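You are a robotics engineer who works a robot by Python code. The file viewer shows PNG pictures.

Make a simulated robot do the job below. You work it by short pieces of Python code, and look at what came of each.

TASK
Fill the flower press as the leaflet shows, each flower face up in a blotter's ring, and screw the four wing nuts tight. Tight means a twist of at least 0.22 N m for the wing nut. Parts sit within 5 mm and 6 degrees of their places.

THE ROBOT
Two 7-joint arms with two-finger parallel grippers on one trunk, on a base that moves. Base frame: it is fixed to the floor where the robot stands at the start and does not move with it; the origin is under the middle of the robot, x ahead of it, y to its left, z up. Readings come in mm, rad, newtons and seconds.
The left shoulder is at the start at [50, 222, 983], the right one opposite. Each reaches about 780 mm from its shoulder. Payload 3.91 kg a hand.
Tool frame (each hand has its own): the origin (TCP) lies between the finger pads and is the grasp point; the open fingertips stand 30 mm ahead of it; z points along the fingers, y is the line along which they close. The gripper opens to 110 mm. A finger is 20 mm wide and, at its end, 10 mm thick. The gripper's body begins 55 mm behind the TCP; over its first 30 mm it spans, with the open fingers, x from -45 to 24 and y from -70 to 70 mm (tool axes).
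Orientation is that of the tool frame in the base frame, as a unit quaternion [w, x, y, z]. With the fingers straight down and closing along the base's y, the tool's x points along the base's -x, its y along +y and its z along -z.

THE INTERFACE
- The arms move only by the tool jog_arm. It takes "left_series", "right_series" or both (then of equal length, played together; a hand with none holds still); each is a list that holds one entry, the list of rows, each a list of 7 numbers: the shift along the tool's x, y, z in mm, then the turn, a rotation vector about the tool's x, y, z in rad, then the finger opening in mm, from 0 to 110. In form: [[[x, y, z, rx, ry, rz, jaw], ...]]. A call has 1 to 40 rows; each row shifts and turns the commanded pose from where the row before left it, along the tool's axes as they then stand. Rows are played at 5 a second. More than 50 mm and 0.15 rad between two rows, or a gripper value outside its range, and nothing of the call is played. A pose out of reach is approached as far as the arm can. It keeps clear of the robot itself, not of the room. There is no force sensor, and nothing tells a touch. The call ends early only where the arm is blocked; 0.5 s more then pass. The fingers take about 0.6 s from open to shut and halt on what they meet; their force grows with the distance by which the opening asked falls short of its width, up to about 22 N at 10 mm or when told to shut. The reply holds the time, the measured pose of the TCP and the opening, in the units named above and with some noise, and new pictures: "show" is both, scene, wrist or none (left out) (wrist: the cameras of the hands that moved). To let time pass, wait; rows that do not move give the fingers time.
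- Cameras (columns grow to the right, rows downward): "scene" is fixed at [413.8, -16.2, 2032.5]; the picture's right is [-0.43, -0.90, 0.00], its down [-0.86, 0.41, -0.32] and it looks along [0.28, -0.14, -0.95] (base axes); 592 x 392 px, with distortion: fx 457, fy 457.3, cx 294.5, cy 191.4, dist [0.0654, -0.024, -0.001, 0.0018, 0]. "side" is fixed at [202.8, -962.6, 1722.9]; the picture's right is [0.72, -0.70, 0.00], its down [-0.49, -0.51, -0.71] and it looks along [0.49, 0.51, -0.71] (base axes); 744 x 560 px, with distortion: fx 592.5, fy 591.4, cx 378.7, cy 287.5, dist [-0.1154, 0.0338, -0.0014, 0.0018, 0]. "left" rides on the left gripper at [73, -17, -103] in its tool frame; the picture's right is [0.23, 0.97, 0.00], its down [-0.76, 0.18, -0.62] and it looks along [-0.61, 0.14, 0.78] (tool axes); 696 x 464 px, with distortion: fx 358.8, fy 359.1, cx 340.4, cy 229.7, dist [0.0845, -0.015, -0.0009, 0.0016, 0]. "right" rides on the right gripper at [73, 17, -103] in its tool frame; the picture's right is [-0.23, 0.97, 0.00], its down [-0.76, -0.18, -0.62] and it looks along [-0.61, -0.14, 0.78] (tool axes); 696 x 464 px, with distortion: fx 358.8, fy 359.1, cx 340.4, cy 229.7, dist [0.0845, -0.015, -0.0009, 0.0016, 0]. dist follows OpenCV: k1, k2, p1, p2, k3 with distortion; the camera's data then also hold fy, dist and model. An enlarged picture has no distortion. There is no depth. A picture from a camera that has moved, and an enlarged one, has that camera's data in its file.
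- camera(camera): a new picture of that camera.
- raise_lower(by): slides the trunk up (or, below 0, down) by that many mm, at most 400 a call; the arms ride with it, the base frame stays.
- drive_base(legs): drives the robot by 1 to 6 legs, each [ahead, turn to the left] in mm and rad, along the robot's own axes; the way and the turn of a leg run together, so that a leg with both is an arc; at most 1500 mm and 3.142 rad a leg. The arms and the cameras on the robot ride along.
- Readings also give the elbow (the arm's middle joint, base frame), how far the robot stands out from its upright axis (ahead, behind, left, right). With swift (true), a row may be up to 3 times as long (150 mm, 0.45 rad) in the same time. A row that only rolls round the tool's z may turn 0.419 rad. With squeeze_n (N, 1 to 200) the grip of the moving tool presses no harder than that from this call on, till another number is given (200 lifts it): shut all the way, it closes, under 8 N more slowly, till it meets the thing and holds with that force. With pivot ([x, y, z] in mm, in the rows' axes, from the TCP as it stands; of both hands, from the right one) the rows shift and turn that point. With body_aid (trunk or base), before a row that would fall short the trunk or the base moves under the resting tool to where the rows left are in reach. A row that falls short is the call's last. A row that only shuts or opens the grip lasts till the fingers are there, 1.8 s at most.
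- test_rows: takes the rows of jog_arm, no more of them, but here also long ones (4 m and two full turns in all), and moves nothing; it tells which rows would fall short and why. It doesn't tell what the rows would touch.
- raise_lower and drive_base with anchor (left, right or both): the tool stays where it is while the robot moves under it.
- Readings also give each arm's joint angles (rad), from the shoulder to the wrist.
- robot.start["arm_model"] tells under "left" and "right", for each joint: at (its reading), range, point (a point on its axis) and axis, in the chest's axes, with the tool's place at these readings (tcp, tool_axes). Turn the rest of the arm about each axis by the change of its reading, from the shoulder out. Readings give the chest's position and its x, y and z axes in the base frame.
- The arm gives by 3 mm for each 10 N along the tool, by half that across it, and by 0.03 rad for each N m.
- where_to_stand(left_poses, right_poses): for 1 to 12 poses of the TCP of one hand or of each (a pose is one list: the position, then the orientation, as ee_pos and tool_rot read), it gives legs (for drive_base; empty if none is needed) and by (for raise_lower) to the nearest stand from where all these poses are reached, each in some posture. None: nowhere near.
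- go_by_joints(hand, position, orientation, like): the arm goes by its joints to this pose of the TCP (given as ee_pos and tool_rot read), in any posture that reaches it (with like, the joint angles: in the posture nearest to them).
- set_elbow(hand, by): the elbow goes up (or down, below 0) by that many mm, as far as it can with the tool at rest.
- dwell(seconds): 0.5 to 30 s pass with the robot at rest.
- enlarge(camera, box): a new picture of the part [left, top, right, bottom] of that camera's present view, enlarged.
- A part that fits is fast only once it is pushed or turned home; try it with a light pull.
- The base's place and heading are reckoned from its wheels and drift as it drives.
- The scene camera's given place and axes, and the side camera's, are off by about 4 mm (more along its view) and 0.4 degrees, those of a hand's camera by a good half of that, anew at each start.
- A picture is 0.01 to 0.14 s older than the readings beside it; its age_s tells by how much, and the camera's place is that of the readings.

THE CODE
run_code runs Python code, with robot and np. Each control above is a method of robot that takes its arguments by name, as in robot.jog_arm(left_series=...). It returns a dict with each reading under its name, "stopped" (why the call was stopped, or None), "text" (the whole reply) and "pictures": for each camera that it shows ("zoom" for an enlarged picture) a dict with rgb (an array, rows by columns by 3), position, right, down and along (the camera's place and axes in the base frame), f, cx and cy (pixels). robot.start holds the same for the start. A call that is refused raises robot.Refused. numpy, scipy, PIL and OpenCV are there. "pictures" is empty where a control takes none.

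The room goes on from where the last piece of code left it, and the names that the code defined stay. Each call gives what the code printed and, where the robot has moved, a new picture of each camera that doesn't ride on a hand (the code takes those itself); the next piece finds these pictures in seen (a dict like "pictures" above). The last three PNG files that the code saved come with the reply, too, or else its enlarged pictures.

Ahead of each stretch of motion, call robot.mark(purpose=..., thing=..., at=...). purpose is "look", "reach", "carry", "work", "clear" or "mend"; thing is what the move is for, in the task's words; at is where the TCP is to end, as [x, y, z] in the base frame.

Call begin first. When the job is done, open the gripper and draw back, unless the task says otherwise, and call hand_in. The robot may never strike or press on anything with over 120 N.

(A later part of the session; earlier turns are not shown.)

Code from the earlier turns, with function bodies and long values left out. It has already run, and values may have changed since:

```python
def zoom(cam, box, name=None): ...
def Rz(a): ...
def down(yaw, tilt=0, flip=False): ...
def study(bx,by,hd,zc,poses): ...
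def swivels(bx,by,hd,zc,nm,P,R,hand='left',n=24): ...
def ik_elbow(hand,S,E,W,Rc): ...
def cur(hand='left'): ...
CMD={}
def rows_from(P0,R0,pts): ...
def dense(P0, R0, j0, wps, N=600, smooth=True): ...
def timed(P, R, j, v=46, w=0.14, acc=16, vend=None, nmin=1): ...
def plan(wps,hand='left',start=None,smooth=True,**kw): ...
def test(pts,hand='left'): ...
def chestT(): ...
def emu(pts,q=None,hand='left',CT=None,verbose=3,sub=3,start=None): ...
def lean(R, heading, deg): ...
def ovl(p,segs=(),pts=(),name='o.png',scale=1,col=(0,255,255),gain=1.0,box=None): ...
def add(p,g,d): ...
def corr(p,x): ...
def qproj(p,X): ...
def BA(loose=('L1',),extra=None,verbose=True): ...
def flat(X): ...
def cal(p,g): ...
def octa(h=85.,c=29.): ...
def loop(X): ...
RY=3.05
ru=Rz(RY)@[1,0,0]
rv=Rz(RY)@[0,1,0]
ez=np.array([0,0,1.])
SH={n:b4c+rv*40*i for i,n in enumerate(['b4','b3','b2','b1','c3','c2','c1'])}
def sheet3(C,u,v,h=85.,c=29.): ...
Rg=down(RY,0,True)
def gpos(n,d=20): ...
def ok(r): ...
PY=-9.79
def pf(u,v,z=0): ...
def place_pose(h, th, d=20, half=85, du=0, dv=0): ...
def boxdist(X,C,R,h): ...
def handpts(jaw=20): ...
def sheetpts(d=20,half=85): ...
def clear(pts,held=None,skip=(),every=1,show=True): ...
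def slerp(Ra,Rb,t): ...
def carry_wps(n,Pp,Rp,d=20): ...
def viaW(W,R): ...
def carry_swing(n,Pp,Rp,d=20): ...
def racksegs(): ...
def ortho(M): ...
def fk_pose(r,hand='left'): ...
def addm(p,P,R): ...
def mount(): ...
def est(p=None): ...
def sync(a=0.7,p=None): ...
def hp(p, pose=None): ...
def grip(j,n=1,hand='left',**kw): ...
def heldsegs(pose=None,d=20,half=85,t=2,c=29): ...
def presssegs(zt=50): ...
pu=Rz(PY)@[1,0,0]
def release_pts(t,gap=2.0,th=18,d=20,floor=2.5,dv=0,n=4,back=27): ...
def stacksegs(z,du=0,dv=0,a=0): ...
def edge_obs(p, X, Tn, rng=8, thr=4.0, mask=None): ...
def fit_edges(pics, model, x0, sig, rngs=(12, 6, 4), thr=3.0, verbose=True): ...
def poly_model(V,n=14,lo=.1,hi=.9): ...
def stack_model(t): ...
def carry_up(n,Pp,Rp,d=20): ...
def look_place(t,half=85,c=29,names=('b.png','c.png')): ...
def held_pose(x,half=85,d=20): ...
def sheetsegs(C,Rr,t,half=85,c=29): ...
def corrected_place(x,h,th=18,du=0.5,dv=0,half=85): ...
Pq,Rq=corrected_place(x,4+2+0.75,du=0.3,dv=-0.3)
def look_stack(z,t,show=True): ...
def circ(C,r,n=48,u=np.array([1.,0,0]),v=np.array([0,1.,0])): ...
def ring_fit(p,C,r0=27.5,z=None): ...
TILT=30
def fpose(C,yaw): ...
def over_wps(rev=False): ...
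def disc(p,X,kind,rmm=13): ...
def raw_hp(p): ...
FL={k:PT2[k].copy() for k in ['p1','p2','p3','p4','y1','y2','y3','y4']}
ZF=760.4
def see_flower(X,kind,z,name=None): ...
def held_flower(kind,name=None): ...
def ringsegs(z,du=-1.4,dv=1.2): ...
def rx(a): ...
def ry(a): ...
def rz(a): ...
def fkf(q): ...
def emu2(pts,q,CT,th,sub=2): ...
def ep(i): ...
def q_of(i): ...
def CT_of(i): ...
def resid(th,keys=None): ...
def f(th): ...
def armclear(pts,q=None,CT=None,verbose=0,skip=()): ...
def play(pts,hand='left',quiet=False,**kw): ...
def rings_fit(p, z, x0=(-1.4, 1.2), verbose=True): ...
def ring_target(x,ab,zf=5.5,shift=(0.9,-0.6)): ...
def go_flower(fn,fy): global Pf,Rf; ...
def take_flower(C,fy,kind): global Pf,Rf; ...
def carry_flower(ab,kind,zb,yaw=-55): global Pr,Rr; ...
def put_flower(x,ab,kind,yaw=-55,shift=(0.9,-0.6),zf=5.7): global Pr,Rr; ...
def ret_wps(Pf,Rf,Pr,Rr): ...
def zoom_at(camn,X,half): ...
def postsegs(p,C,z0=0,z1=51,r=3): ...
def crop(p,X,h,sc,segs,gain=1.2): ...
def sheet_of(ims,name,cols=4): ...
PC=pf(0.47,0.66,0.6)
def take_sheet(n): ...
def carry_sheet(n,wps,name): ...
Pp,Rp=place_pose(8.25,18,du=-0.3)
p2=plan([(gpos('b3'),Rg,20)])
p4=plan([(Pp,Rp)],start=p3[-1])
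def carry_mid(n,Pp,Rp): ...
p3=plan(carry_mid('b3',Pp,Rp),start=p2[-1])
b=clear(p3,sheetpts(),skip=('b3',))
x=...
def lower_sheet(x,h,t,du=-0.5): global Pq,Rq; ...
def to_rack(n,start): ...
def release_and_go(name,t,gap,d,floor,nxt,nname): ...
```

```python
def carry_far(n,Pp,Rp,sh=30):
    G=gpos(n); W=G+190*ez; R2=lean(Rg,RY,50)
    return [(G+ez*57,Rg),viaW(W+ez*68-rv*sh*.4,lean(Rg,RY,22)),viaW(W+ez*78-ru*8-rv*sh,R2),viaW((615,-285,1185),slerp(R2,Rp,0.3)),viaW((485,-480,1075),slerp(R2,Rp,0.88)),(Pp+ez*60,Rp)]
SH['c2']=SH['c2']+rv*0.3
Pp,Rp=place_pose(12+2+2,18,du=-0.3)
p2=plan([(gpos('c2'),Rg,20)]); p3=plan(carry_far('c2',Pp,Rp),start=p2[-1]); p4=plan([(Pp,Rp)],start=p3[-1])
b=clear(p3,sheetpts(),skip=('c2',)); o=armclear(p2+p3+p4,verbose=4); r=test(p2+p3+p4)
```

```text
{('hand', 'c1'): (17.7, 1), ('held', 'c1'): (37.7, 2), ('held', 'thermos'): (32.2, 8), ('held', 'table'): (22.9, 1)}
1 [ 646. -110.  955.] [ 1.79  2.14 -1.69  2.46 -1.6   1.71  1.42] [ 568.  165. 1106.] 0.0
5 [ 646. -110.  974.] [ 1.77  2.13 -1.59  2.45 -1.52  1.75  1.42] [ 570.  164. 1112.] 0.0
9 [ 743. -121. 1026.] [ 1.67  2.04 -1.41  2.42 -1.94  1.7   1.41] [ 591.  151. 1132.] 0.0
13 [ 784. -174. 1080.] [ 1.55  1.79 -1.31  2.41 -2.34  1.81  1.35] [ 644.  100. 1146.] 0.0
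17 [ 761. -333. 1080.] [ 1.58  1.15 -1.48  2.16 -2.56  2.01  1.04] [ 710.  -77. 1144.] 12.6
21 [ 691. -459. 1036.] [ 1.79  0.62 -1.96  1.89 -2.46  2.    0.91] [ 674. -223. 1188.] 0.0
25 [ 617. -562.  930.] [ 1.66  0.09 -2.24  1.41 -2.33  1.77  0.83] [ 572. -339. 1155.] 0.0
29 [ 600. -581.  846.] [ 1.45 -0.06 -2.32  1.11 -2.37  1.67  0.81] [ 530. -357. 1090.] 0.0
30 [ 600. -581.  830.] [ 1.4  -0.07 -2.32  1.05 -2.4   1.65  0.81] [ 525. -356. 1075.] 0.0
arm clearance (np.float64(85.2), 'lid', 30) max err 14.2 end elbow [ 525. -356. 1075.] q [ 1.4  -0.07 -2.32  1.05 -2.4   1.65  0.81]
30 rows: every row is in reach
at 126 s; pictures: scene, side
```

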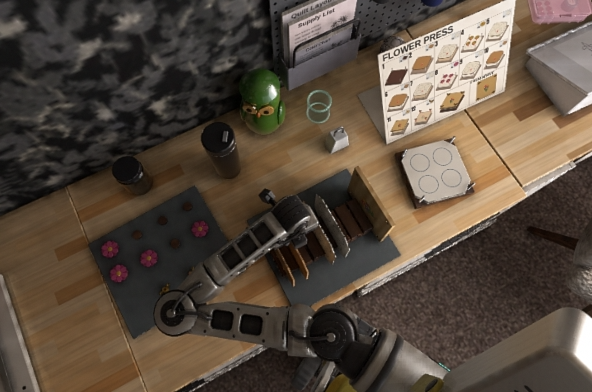

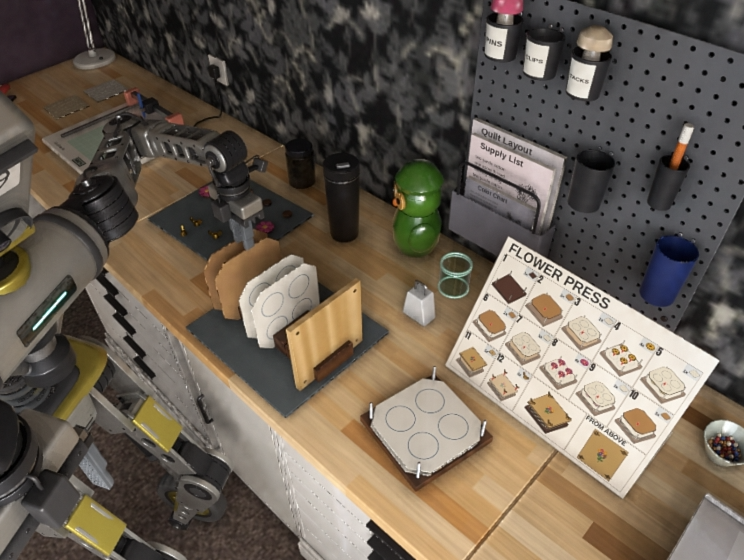

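```python
o_=take_sheet('c2')
if 2<o_<5 and carry_sheet('c2',carry_far('c2',Pp,Rp),'second cardboard'):
    x=look_place(4)
    if np.abs(x[:3]).max()<4 and abs(x[3])<3: F,d=lower_sheet(x,12+2+0.8,4,du=-0.3)
```

```text
t=126.7 P [ 645.3 -109.2  925.8] dP [-1.14  0.38 -0.9 ] dR [ 0.46  0.01 -0.07] jaw 20.5 q [ 1.76  2.15 -1.79  2.45 -1.69  1.62  1.41] elb [ 565.  168. 1107.] chest z 1140.3
t=127.5 P [ 645.2 -109.5  925.9] dP [-1.24  0.08 -0.8 ] dR [0.23 0.01 0.16] jaw 3.3 q [ 1.76  2.15 -1.79  2.45 -1.68  1.62  1.41] elb [ 567.  168. 1106.] chest z 1140.3
{('hand', 'c1'): (27.7, 1), ('held', 'c1'): (37.7, 2), ('held', 'thermos'): (32.2, 8), ('held', 'table'): (22.9, 1)}
arm clearance (np.float64(85.3), 'lid', 27) max err 13.4 end elbow [ 525. -356. 1075.] q [ 1.4  -0.07 -2.32  1.05 -2.4   1.65  0.81]
25 rows: every row is in reach
t=132.7 P [ 602.2 -580.1  887.1] dP [ 2.16  0.92 -2.72] dR [0.04 0.06 0.09] jaw 3.3 q [ 1.53  0.01 -2.24  1.23 -2.39  1.74  0.76] elb [ 548. -350. 1116.] chest z 1139.9
sync [ 1.93  1.28 -2.54] [0.02 0.03 0.07]
fit [ 0.72  2.   -0.59  0.23 -0.76 -0.45] n [108, 111] med 0.44
t=133.9 P [ 600.3 -582.1  830.1] dP [1.45 0.35 1.49] dR [0.39 0.19 0.31] jaw 3.3 q [ 1.38 -0.07 -2.29  1.03 -2.43  1.66  0.78] elb [ 526. -356. 1072.] chest z 1139.9
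fit [ 1.62  2.1  -0.36  0.99 -1.07 -0.43] n [104, 106] med 0.55
far edge [85.25  1.24 14.06] yaw 0.8054490805303072 overlap 18.358117711577208
at 134 s; pictures: scene, side, b.png, c.png
```

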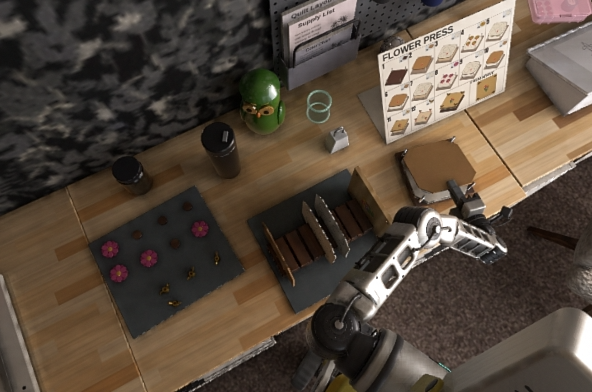

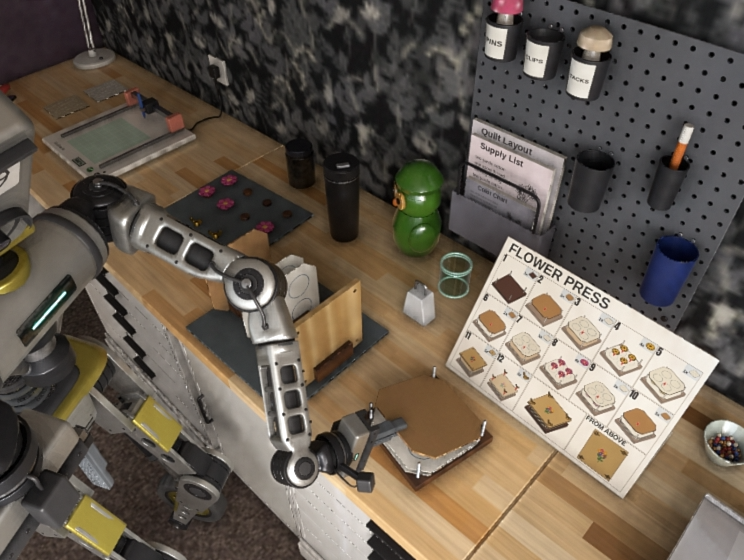

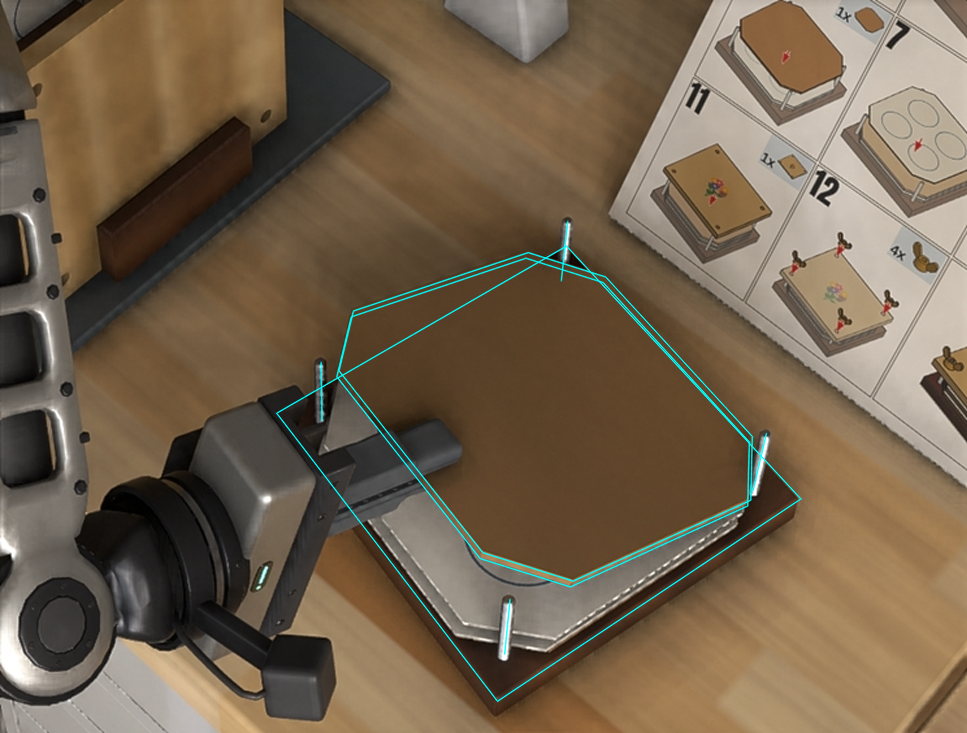

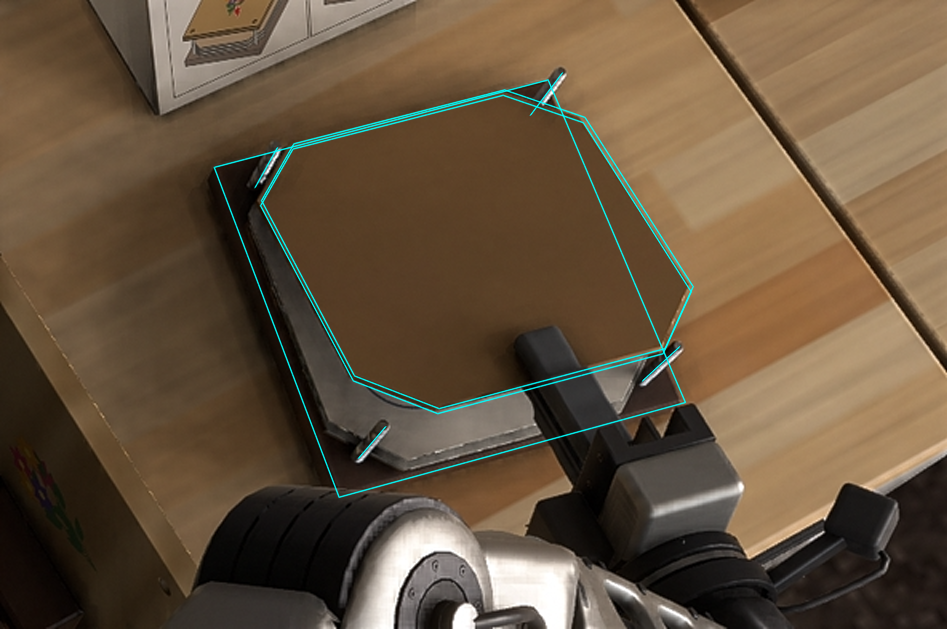

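```python
La=release_and_go('second cardboard',4,1.8,19,3.5,'b2','third blotter')
xb,Sb2,Cb2=look_stack(16,4)
```

```text
{('hand', 'b1'): (23.3, 19), ('hand', 'b2'): (18.4, 19), ('hand', 'lid'): (42.4, 15)}
arm clearance (np.float64(74.7), 'lid', 6) max err 0.0 end elbow [ 673.   58. 1135.] q [ 1.92  1.63 -1.86  2.29 -1.55  1.63  1.76]
27 rows: every row is in reach
t=136.2 P [ 576.1 -578.7  832.2] dP [-0.34 -0.12  2.59] dR [0.42 0.31 0.42] jaw 78.3 q [ 1.38 -0.1  -2.27  1.07 -2.42  1.71  0.8 ] elb [ 515. -359. 1073.] chest z 1139.9
t=140.5 P [ 652.7 -229.8  965.9] dP [-0.14 -0.09  3.2 ] dR [0.45 0.13 0.04] jaw 22.0 q [ 1.98  1.62 -1.92  2.29 -1.54  1.64  1.76] elb [ 672.   56. 1136.] chest z 1141.2
sync [-0.24  0.12  2.23] [0.36 0.06 0.02]
fit [-1.29 -0.12 -0.54 15.5 ] n [100, 103] med 1.07
at 140 s; pictures: scene, side, a.png, b.png, c.png
```

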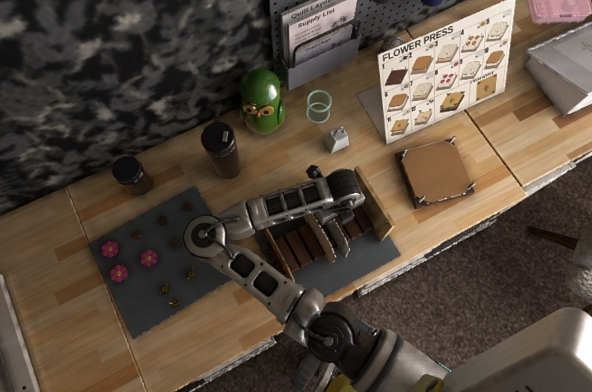

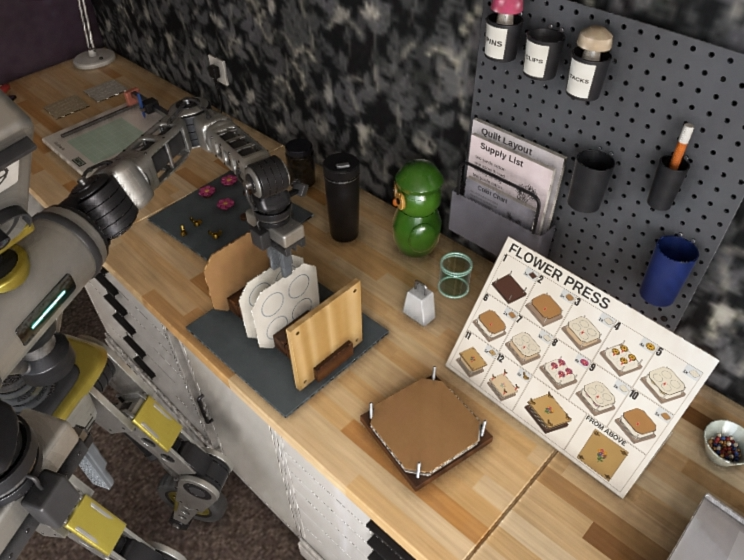

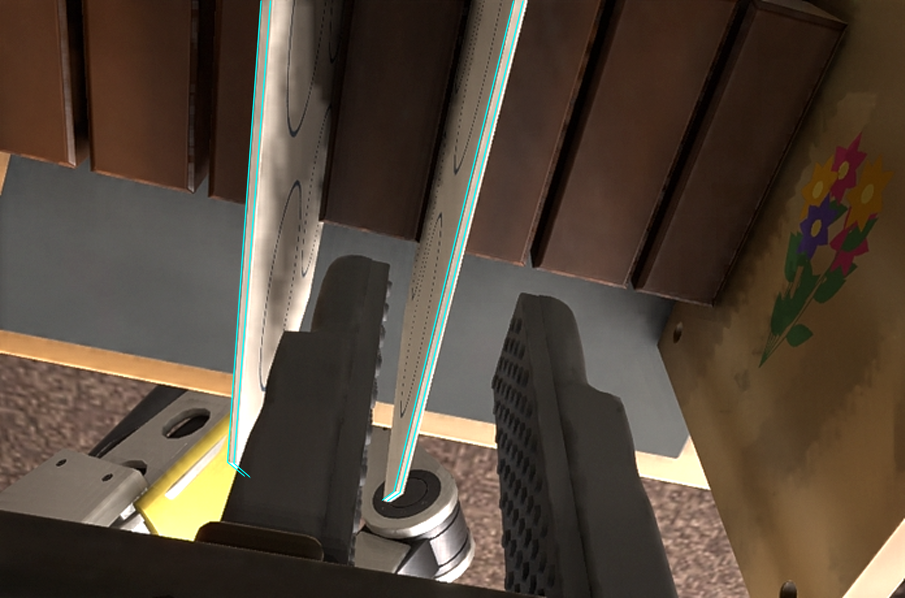

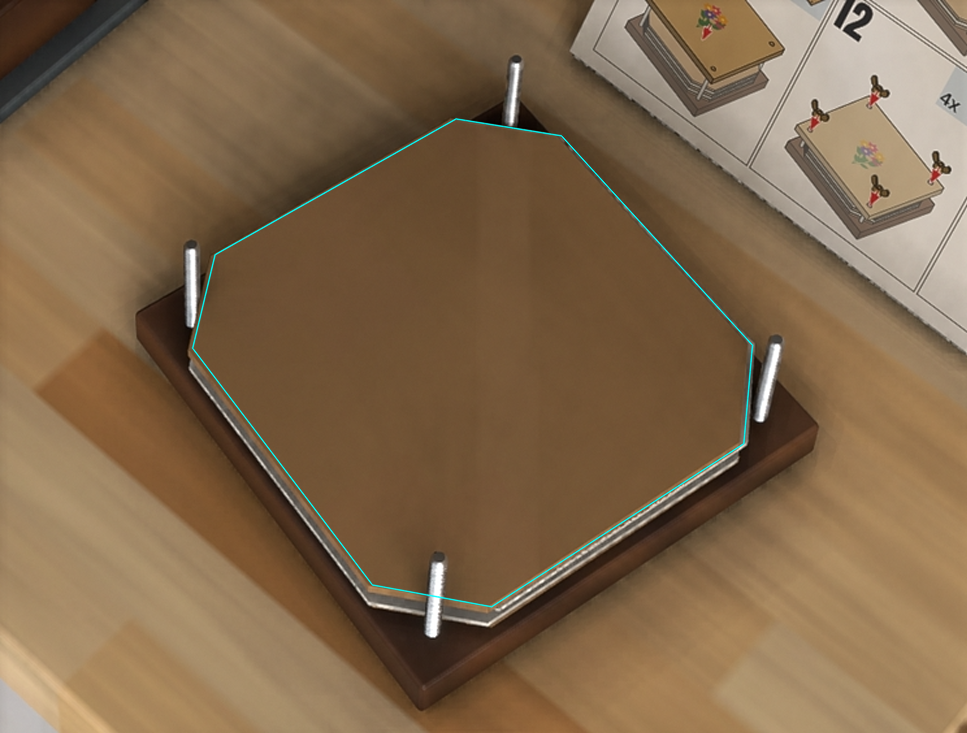

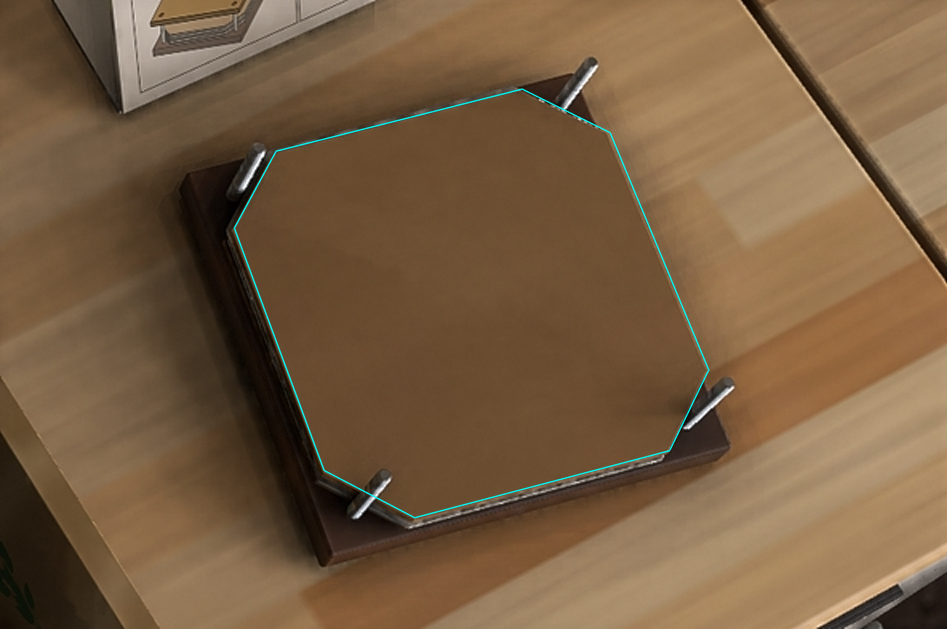

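```python
Pp,Rp=place_pose(16+0.75+1.5,18,du=-0.3)
def carry_mid2(n,Pp,Rp,sh=45):
    G=gpos(n); W=G+190*ez; R2=lean(Rg,RY,40)
    return [(G+ez*57,Rg),viaW(W+ez*72-rv*sh*.45,lean(Rg,RY,17)),viaW(W+ez*98-ru*10-rv*sh,R2),viaW((585,-355,1192),slerp(R2,Rp,0.42)),viaW((480,-490,1075),slerp(R2,Rp,0.9)),(Pp+ez*60,Rp)]
p2=plan([(gpos('b2'),Rg,20)]); p3=plan(carry_mid2('b2',Pp,Rp),start=p2[-1]); p4=plan([(Pp,Rp)],start=p3[-1])
b=clear(p3,sheetpts(),skip=('b2',)); o=armclear(p2+p3+p4,verbose=4); r=test(p2+p3+p4)
if ok(r) and b[('held','lid')][0]>25:
    o_=take_sheet('b2')
    if 0.3<o_<3 and carry_sheet('b2',carry_mid2('b2',Pp,Rp),'third blotter'):
        x=look_place(1.5)
        if np.abs(x[:3]).max()<4 and abs(x[3])<3: F,d=lower_sheet(x,16+0.75+0.8,1.5,du=-0.3)
```

```text
{('hand', 'b1'): (18.0, 1), ('held', 'b1'): (38.0, 2), ('held', 'table'): (23.0, 1)}
1 [ 653. -230.  954.] [ 1.95  1.63 -1.93  2.29 -1.57  1.6   1.76] [ 673.   58. 1135.] 0.0
5 [ 653. -230.  974.] [ 1.95  1.62 -1.85  2.29 -1.52  1.66  1.77] [ 673.   57. 1137.] 0.0
9 [ 751. -259. 1047.] [ 1.97  1.47 -1.73  2.17 -1.93  1.84  1.7 ] [ 691.   18. 1158.] 0.0
13 [ 758. -300. 1081.] [ 2.02  1.24 -1.83  2.15 -2.16  1.96  1.46] [ 704.  -40. 1186.] 0.0
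17 [ 728. -372. 1079.] [ 2.14  0.88 -2.13  2.07 -2.17  1.92  1.23] [ 691. -131. 1242.] 0.0
21 [ 669. -491. 1024.] [ 2.02  0.34 -2.31  1.78 -2.14  1.77  1.01] [ 619. -273. 1252.] 0.0
25 [ 606. -575.  906.] [ 1.65 -0.03 -2.36  1.3  -2.23  1.68  0.85] [ 543. -357. 1151.] 0.0
29 [ 600. -581.  832.] [ 1.41 -0.08 -2.34  1.06 -2.37  1.64  0.82] [ 525. -358. 1080.] 0.0
arm clearance (np.float64(89.8), 'lid', 29) max err 0.0 end elbow [ 525. -358. 1080.] q [ 1.41 -0.08 -2.34  1.06 -2.37  1.64  0.82]
29 rows: every row is in reach
t=141.5 P [ 653.8 -229.2  925.9] dP [ 0.96  0.51 -0.8 ] dR [0.34 0.12 0.04] jaw 20.4 q [ 1.89  1.62 -1.98  2.28 -1.64  1.52  1.76] elb [ 672.   58. 1135.] chest z 1141.2
t=142.3 P [ 653.  -229.4  927.5] dP [0.16 0.31 0.8 ] dR [-0.24  0.34  0.04] jaw 1.0 q [ 1.89  1.63 -1.98  2.28 -1.64  1.51  1.76] elb [ 672.   59. 1135.] chest z 1141.2
{('hand', 'b1'): (28.0, 1), ('held', 'b1'): (38.0, 2), ('held', 'table'): (23.0, 1)}
arm clearance (np.float64(89.8), 'lid', 26) max err 0.0 end elbow [ 525. -358. 1080.] q [ 1.41 -0.08 -2.34  1.06 -2.37  1.64  0.82]
24 rows: every row is in reach
t=147.3 P [ 601.3 -584.5  891.5] dP [ 1.26 -3.48 -0.57] dR [-0.21 -0.14  0.12] jaw 1.0 q [ 1.54 -0.01 -2.25  1.22 -2.37  1.73  0.76] elb [ 542. -353. 1120.] chest z 1140.8
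sync [ 1.31 -2.65 -0.49] [-0.14 -0.09  0.14]
fit [ 0.07  0.31 -0.54 -0.26  0.15  0.44] n [108, 111] med 0.57
t=148.5 P [ 600.2 -581.3  832.1] dP [0.31 0.45 0.06] dR [ 0.06  0.22 -0.21] jaw 1.0 q [ 1.39 -0.06 -2.29  1.05 -2.42  1.66  0.79] elb [ 531. -353. 1076.] chest z 1140.8
fit [ 0.16  0.42 -1.13 -0.36 -0.14  0.44] n [107, 111] med 0.53
far edge [84.69 -0.04 16.66] yaw -0.10470300065759908 overlap 19.500360698118413
at 149 s; pictures: scene, side, b.png, c.png
```

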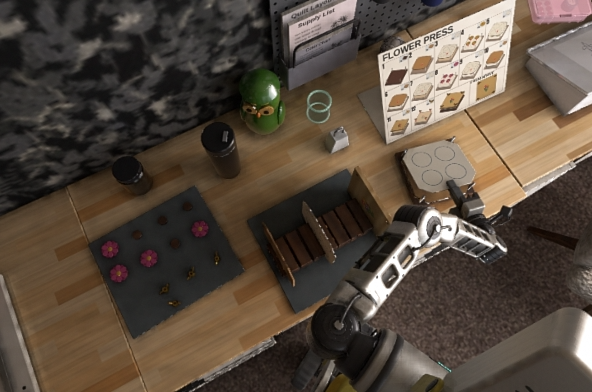

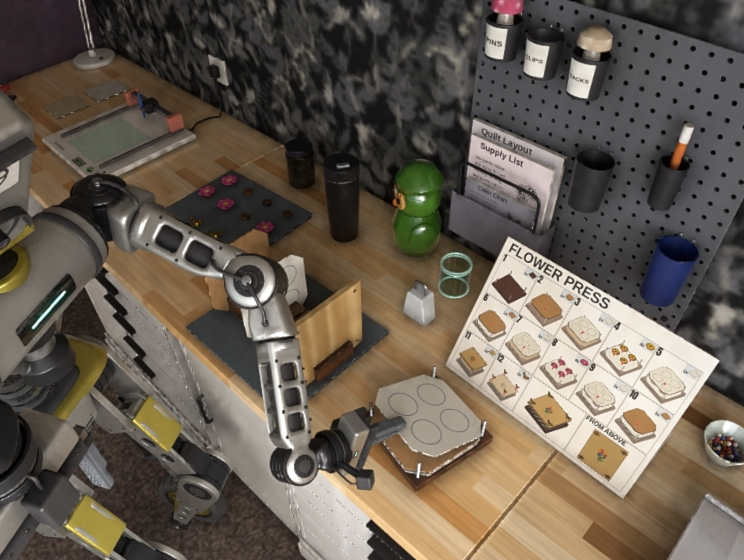

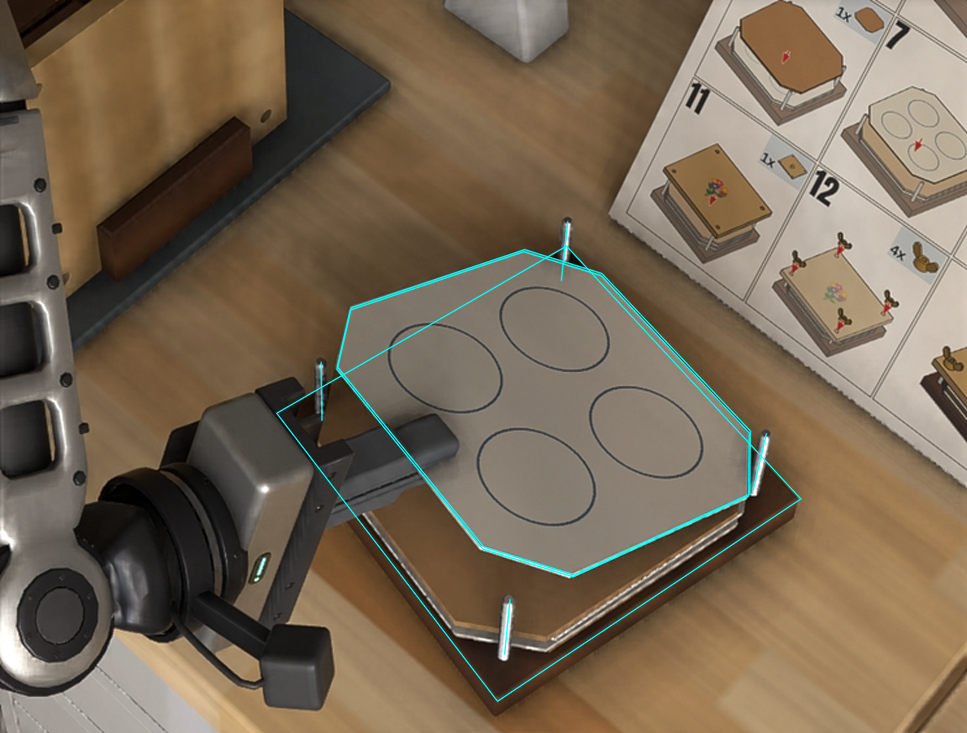

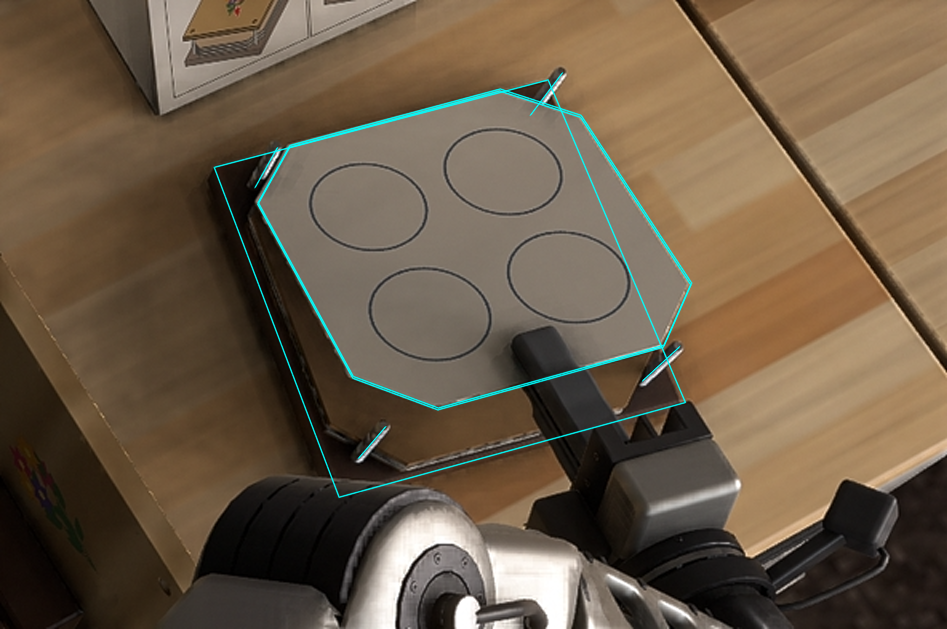

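```python
robot.mark(purpose='clear',thing='third blotter',at=[float(v) for v in CMD['left'][0]-pu*28])
pts=release_pts(1.5,gap=0.5,d=19.5,floor=3.5,back=27.5)
Pf,Rf=fpose(FL['p4']-ez*1.6,27); P,R,j=pts[-1]
pa=plan([(P-pu*12+ez*45,R,60),((640,-500,970),slerp(R,down(-30,TILT,True),0.55)),((740,-340,1000),down(-25,TILT,True)),(np.array([800,-60,955]),down(8,TILT,True)),(Pf+ez*100-Rf[:,0]*10,Rf,58),(Pf+ez*35,Rf,58)],start=pts[-1])
clear(pa); o=armclear(pts+pa)
if ok(test(pts+pa+[(Pf,Rf,58)])):
    play(pts); robot.mark(purpose='reach',thing='pink flower',at=[float(v) for v in Pf])
    play(pa); sync(0.8); C,r_=see_flower(FL['p4'],'p',ZF,'a.png'); print(C,C-FL['p4'],r_)
    xb,Sb3,Cb3=look_stack(17.5,1.5); x3=rings_fit(Sb3,xb[3],xb[:2]); x4=rings_fit(Cb3,xb[3],xb[:2])
```

```text
{('hand', 'lid'): (41.5, 14)}
arm clearance (np.float64(77.9), 'lid', 6) max err 0.0 end elbow [ 521.  190. 1130.] q [ 1.57  2.3  -2.12  1.88 -2.36  0.91  1.49]
35 rows: every row is in reach
t=151.2 P [ 575.4 -576.8  834.7] dP [-1.13  0.92  1.66] dR [ 0.06  0.22 -0.21] jaw 73.0 q [ 1.39 -0.09 -2.28  1.09 -2.4   1.72  0.82] elb [ 520. -358. 1075.] chest z 1140.8
t=156.8 P [810.7  97.  821.8] dP [-1.97  2.77  2.06] dR [ 0.09  0.23 -0.26] jaw 58.5 q [ 1.65  2.34 -2.12  1.88 -2.37  0.96  1.41] elb [ 509.  194. 1115.] chest z 1140.4
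sync [-1.77  2.35  1.27] [ 0.06  0.22 -0.25]
[820.5   98.28 760.4 ] [0.07 0.09 0.56] 6.202518291822602
fit [-2.88  0.17 -0.41 17.59] n [109, 110] med 0.55
rings [-3.55 -0.16 -0.44 18.83] 316 0.1
rings [-2.44  1.27 -0.42 18.88] 316 0.11
at 157 s; pictures: scene, side, a.png, b.png, c.png
```

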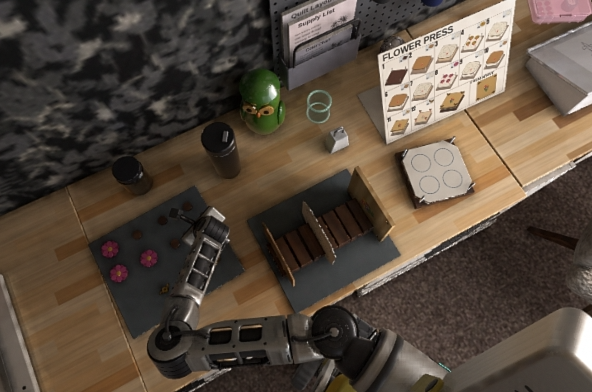

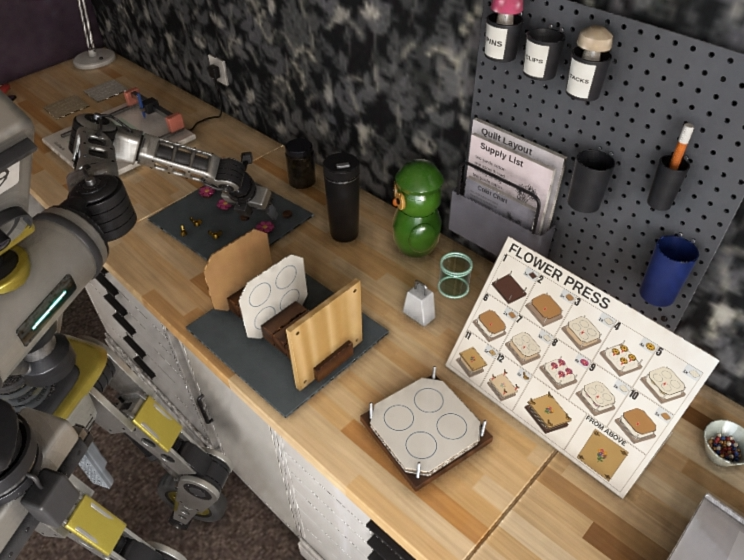

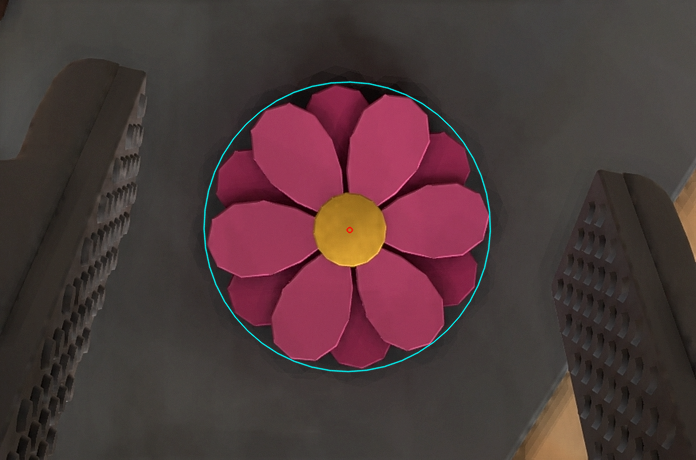

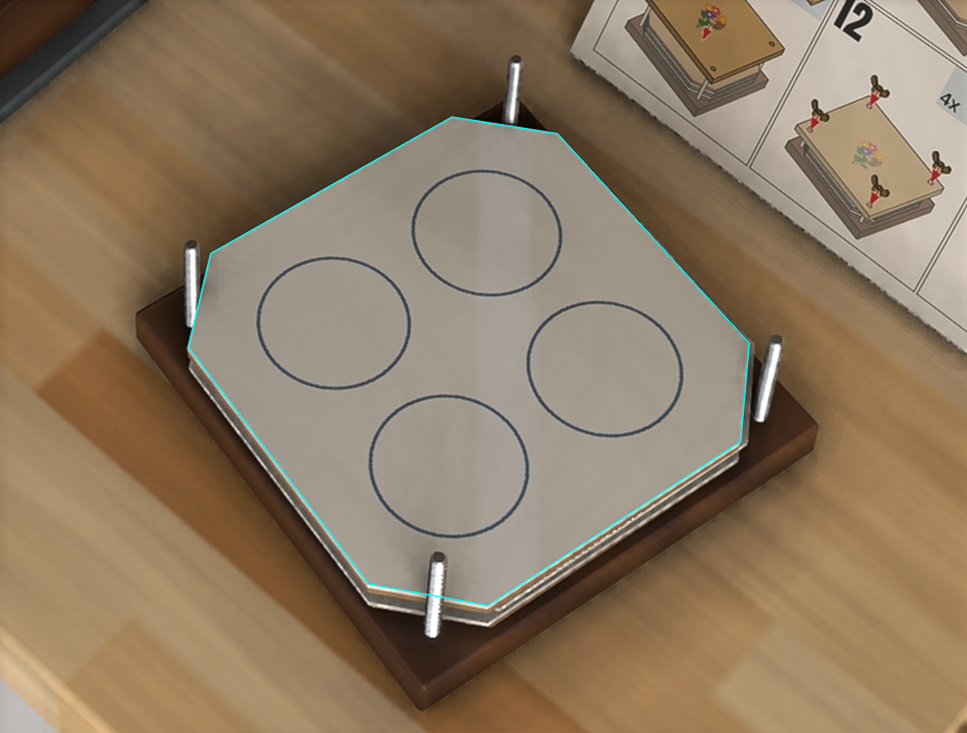

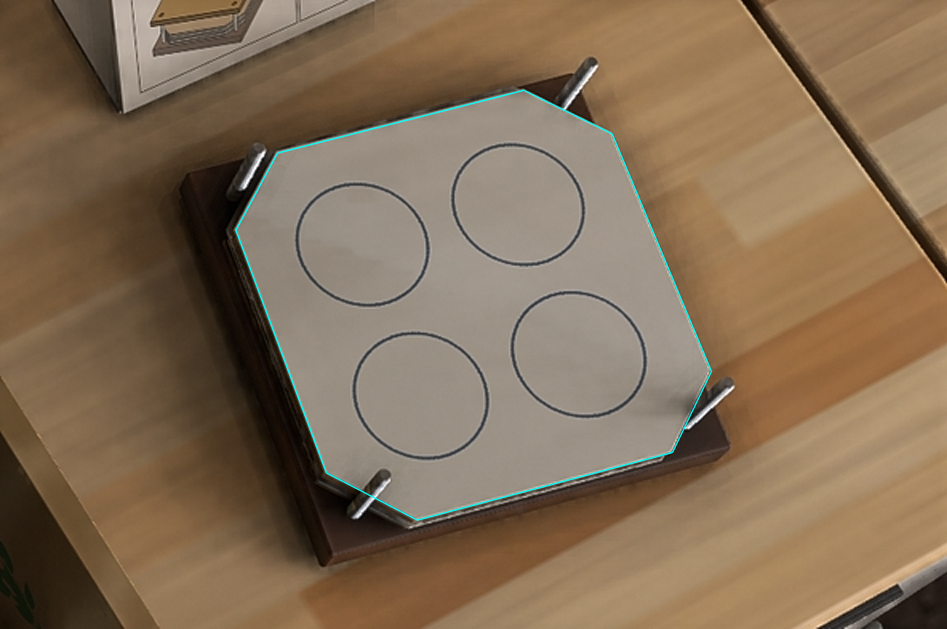

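```python
BOFF=np.array([-2.9,0.2])
if take_flower(C,27,'p'): x=carry_flower((35-1.5,-35),'p',18.5)
```

```text
t=159.5 P [813.3  94.4 785.6] dP [0.56 0.08 0.71] dR [0.19 0.23 0.25] jaw 45.0 q [ 1.72  2.29 -2.25  1.8  -2.44  0.91  1.49] elb [ 521.  189. 1099.] chest z 1140.2
held [-4.84 -0.62 27.8 ] 6.118547337516232
{('hand', 'table'): (29.5, 1)}
arm clearance (np.float64(66.4), 'lid', 28) max err 0.0 end elbow [ 629. -281. 1074.] q [ 1.35  0.37 -1.78  0.87 -1.94  0.81  0.81]
26 rows: every row is in reach
t=165.0 P [ 708.9 -630.9  844.7] dP [ 1.56 -2.12  0.51] dR [-0.04  0.1   0.09] jaw 45.0 q [ 1.31  0.42 -1.54  0.94 -2.08  0.96  0.76] elb [ 636. -272. 1069.] chest z 1140.0
sync [ 1.51 -1.56  0.67] [-0.04  0.    0.11]
held [-4.85 -0.59 27.79] 6.094187758882243
rings [-3.45 -0.02 -0.57 19.33] 45 0.06
arm clearance (np.float64(54.8), 'lid', 3) max err 0.0 end elbow [ 628. -275. 1054.] q [ 1.26  0.38 -1.58  0.87 -2.08  0.88  0.77]
at 165 s; pictures: scene, side, a.png
```

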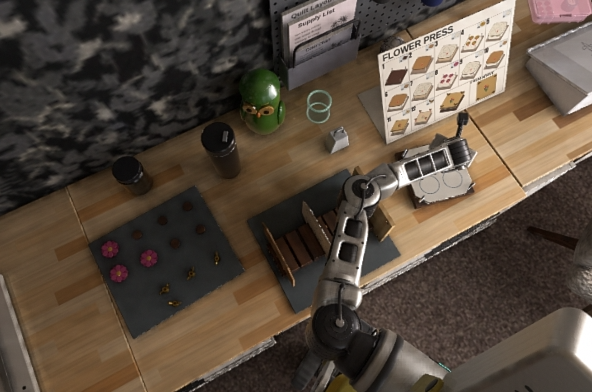

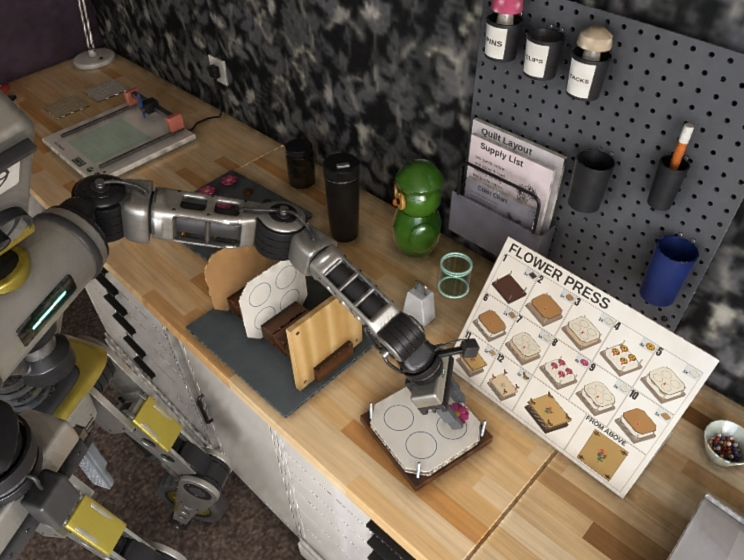

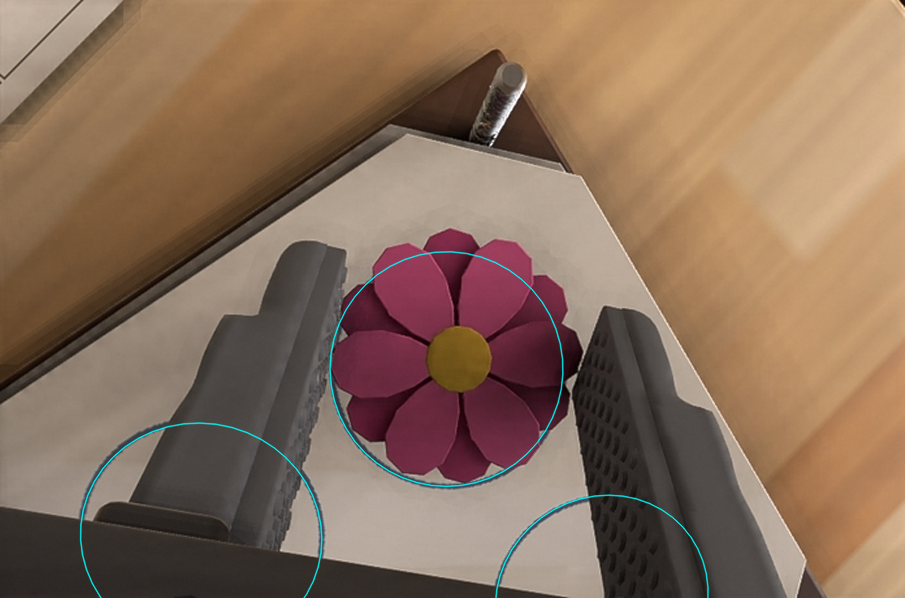

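```python
put_flower(x,(35,-35),'p',shift=(1.0,-0.2),zf=6.2)
C=go_flower('p3',42)
def side_rings(): ovl(cal(zoom('side',[375,370,495,470]),'side'),ringsegs(17.6,*BOFF),name='c.png')
side_rings()
```

```text
t=166.1 P [ 707.1 -628.2  809.9] dP [ 2.19  0.46 -0.32] dR [ 0.1  -0.1   0.16] jaw 45.0 q [ 1.25  0.39 -1.55  0.88 -2.1   0.9   0.77] elb [ 630. -277. 1052.] chest z 1140.0
rings [-3.18  0.5  -0.57 19.34] 86 0.05
flower from ring centre [0.97 0.13]
{('hand', 'lid'): (30.2, 11)}
arm clearance (np.float64(63.5), 'lid', 1) max err 0.0 end elbow [ 526.  183. 1193.] q [ 1.22  2.29 -2.17  1.56 -2.05  0.51  1.5 ]
27 rows: every row is in reach
t=172.6 P [796.8 252.2 822.1] dP [0.77 1.09 2.34] dR [ 0.21 -0.07 -0.11] jaw 57.1 q [ 1.31  2.34 -2.15  1.56 -2.06  0.58  1.43] elb [ 512.  191. 1181.] chest z 1138.8
sync [0.38 1.03 2.36] [ 0.23 -0.12 -0.07]
flower [802.76 258.16 760.4 ] [0.25 1.22 0.53] 6.211877066389874
at 173 s; pictures: scene, side, a.png, b.png, c.png
```

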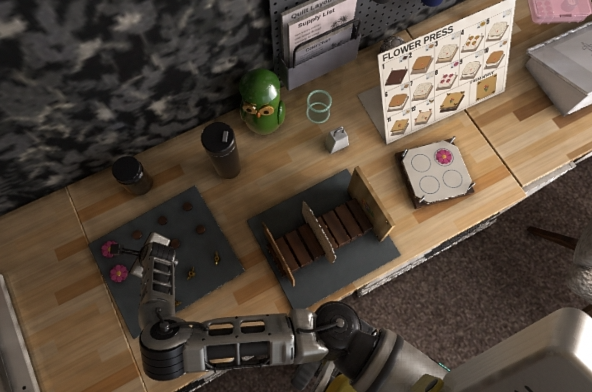

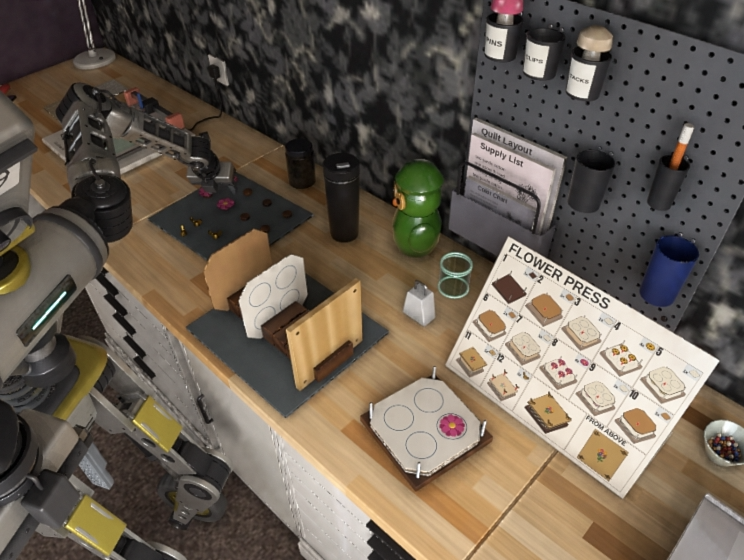

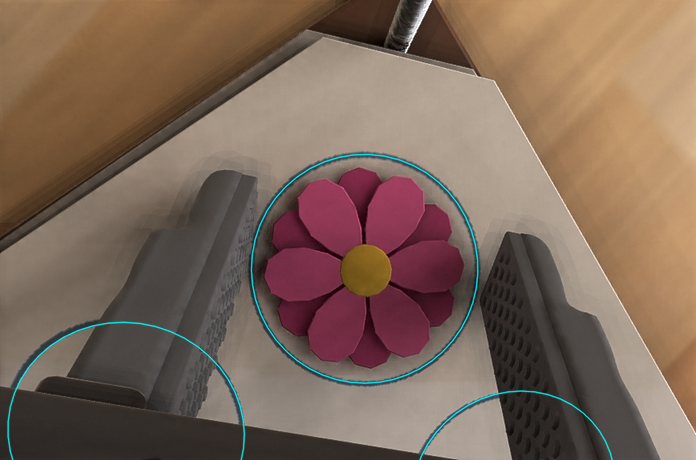

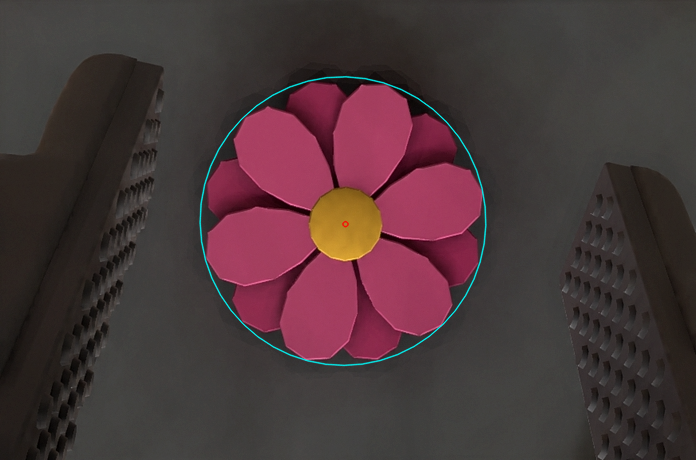

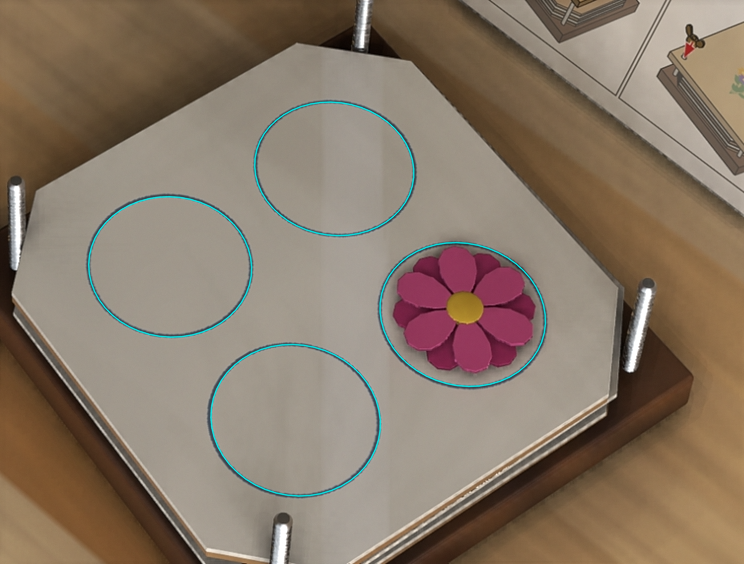

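```python
if take_flower(C,42,'p'): x=carry_flower((35-1.5,35),'p',18.5)
```

```text
t=174.9 P [796.1 252.8 784.3] dP [-0.18  0.47 -0.59] dR [-0.25 -0.05  0.18] jaw 46.3 q [ 1.42  2.29 -2.29  1.48 -2.14  0.54  1.49] elb [ 523.  186. 1151.] chest z 1138.8
held [-5.15 -0.37 27.62] 6.209701774788771
{('hand', 'table'): (29.5, 1)}
arm clearance (np.float64(42.9), 'lid', 31) max err 1.4 end elbow [ 675. -209. 1068.] q [ 1.29  0.66 -1.67  1.26 -2.15  0.89  0.94]
29 rows: every row is in reach
t=181.0 P [ 722.4 -560.7  845.5] dP [ 3.16 -0.9   1.31] dR [-0.14 -0.19  0.4 ] jaw 46.3 q [ 1.25  0.69 -1.49  1.31 -2.19  1.01  0.88] elb [ 679. -202. 1067.] chest z 1142.5
sync [ 3.26 -0.87  0.47] [-0.14 -0.16  0.39]
held [-5.15 -0.34 27.62] 6.201080344412434
rings [-2.54  0.3  -0.41 19.07] 121 0.05
arm clearance (np.float64(36.9), 'lid', 3) max err 0.0 end elbow [ 671. -205. 1054.] q [ 1.2   0.66 -1.53  1.25 -2.21  0.93  0.89]
at 181 s; pictures: scene, side, a.png
```

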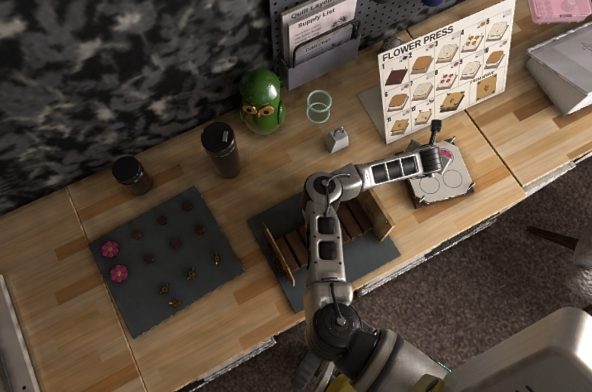

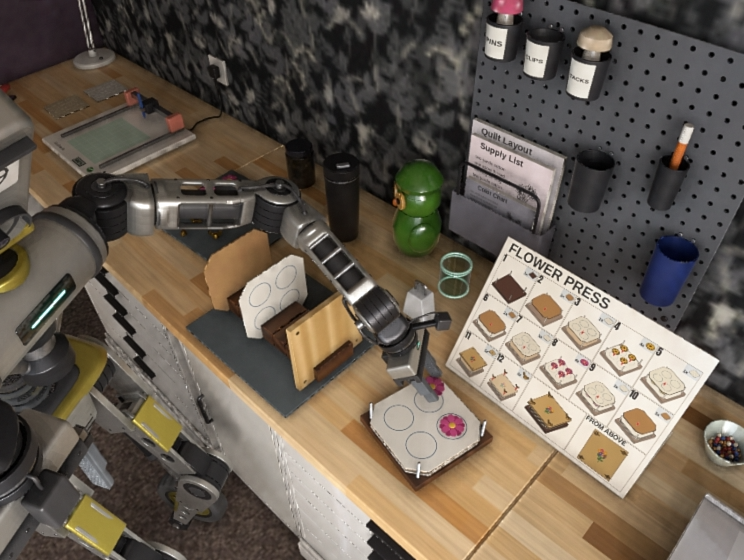

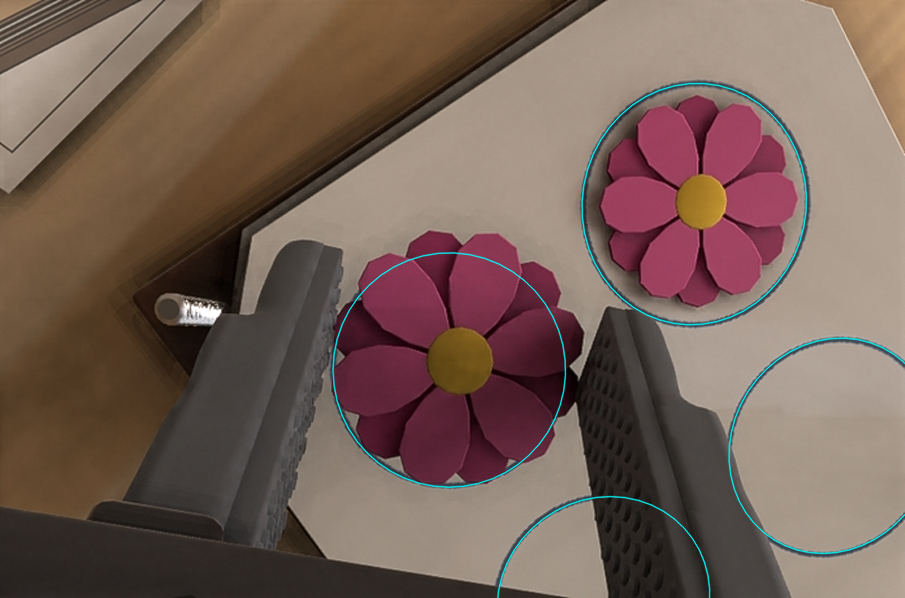

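```python
put_flower(x,(35,35),'p',shift=(1.0,-0.2),zf=6.2)
C=go_flower('p2',50)
side_rings()
```

```text
t=182.1 P [ 718.9 -559.2  811.3] dP [0.13 0.45 1.34] dR [ 0.11  0.27 -0.13] jaw 46.3 q [ 1.19  0.66 -1.5   1.26 -2.21  0.95  0.88] elb [ 671. -203. 1053.] chest z 1142.5
rings [-2.34 -0.38 -0.38 17.54] 126 0.05
flower from ring centre [0.96 0.59]
{('hand', 'lid'): (30.7, 9)}
arm clearance (np.float64(47.6), 'lid', 1) max err 0.0 end elbow [ 541.  178. 1183.] q [ 1.25  2.22 -2.33  1.23 -1.55  0.39  1.13]
27 rows: every row is in reach
t=188.3 P [795.4 339.3 819.3] dP [ 3.05  1.09 -0.44] dR [-0.19  0.12 -0.17] jaw 57.9 q [ 1.37  2.29 -2.26  1.22 -1.67  0.51  1.09] elb [ 520.  186. 1165.] chest z 1137.8
sync [ 2.71  0.21 -0.61] [-0.18  0.11 -0.1 ]
flower [797.78 344.68 760.4 ] [-0.17 -0.2   0.55] 6.193809897913114
at 188 s; pictures: scene, side, a.png, b.png, c.png
```

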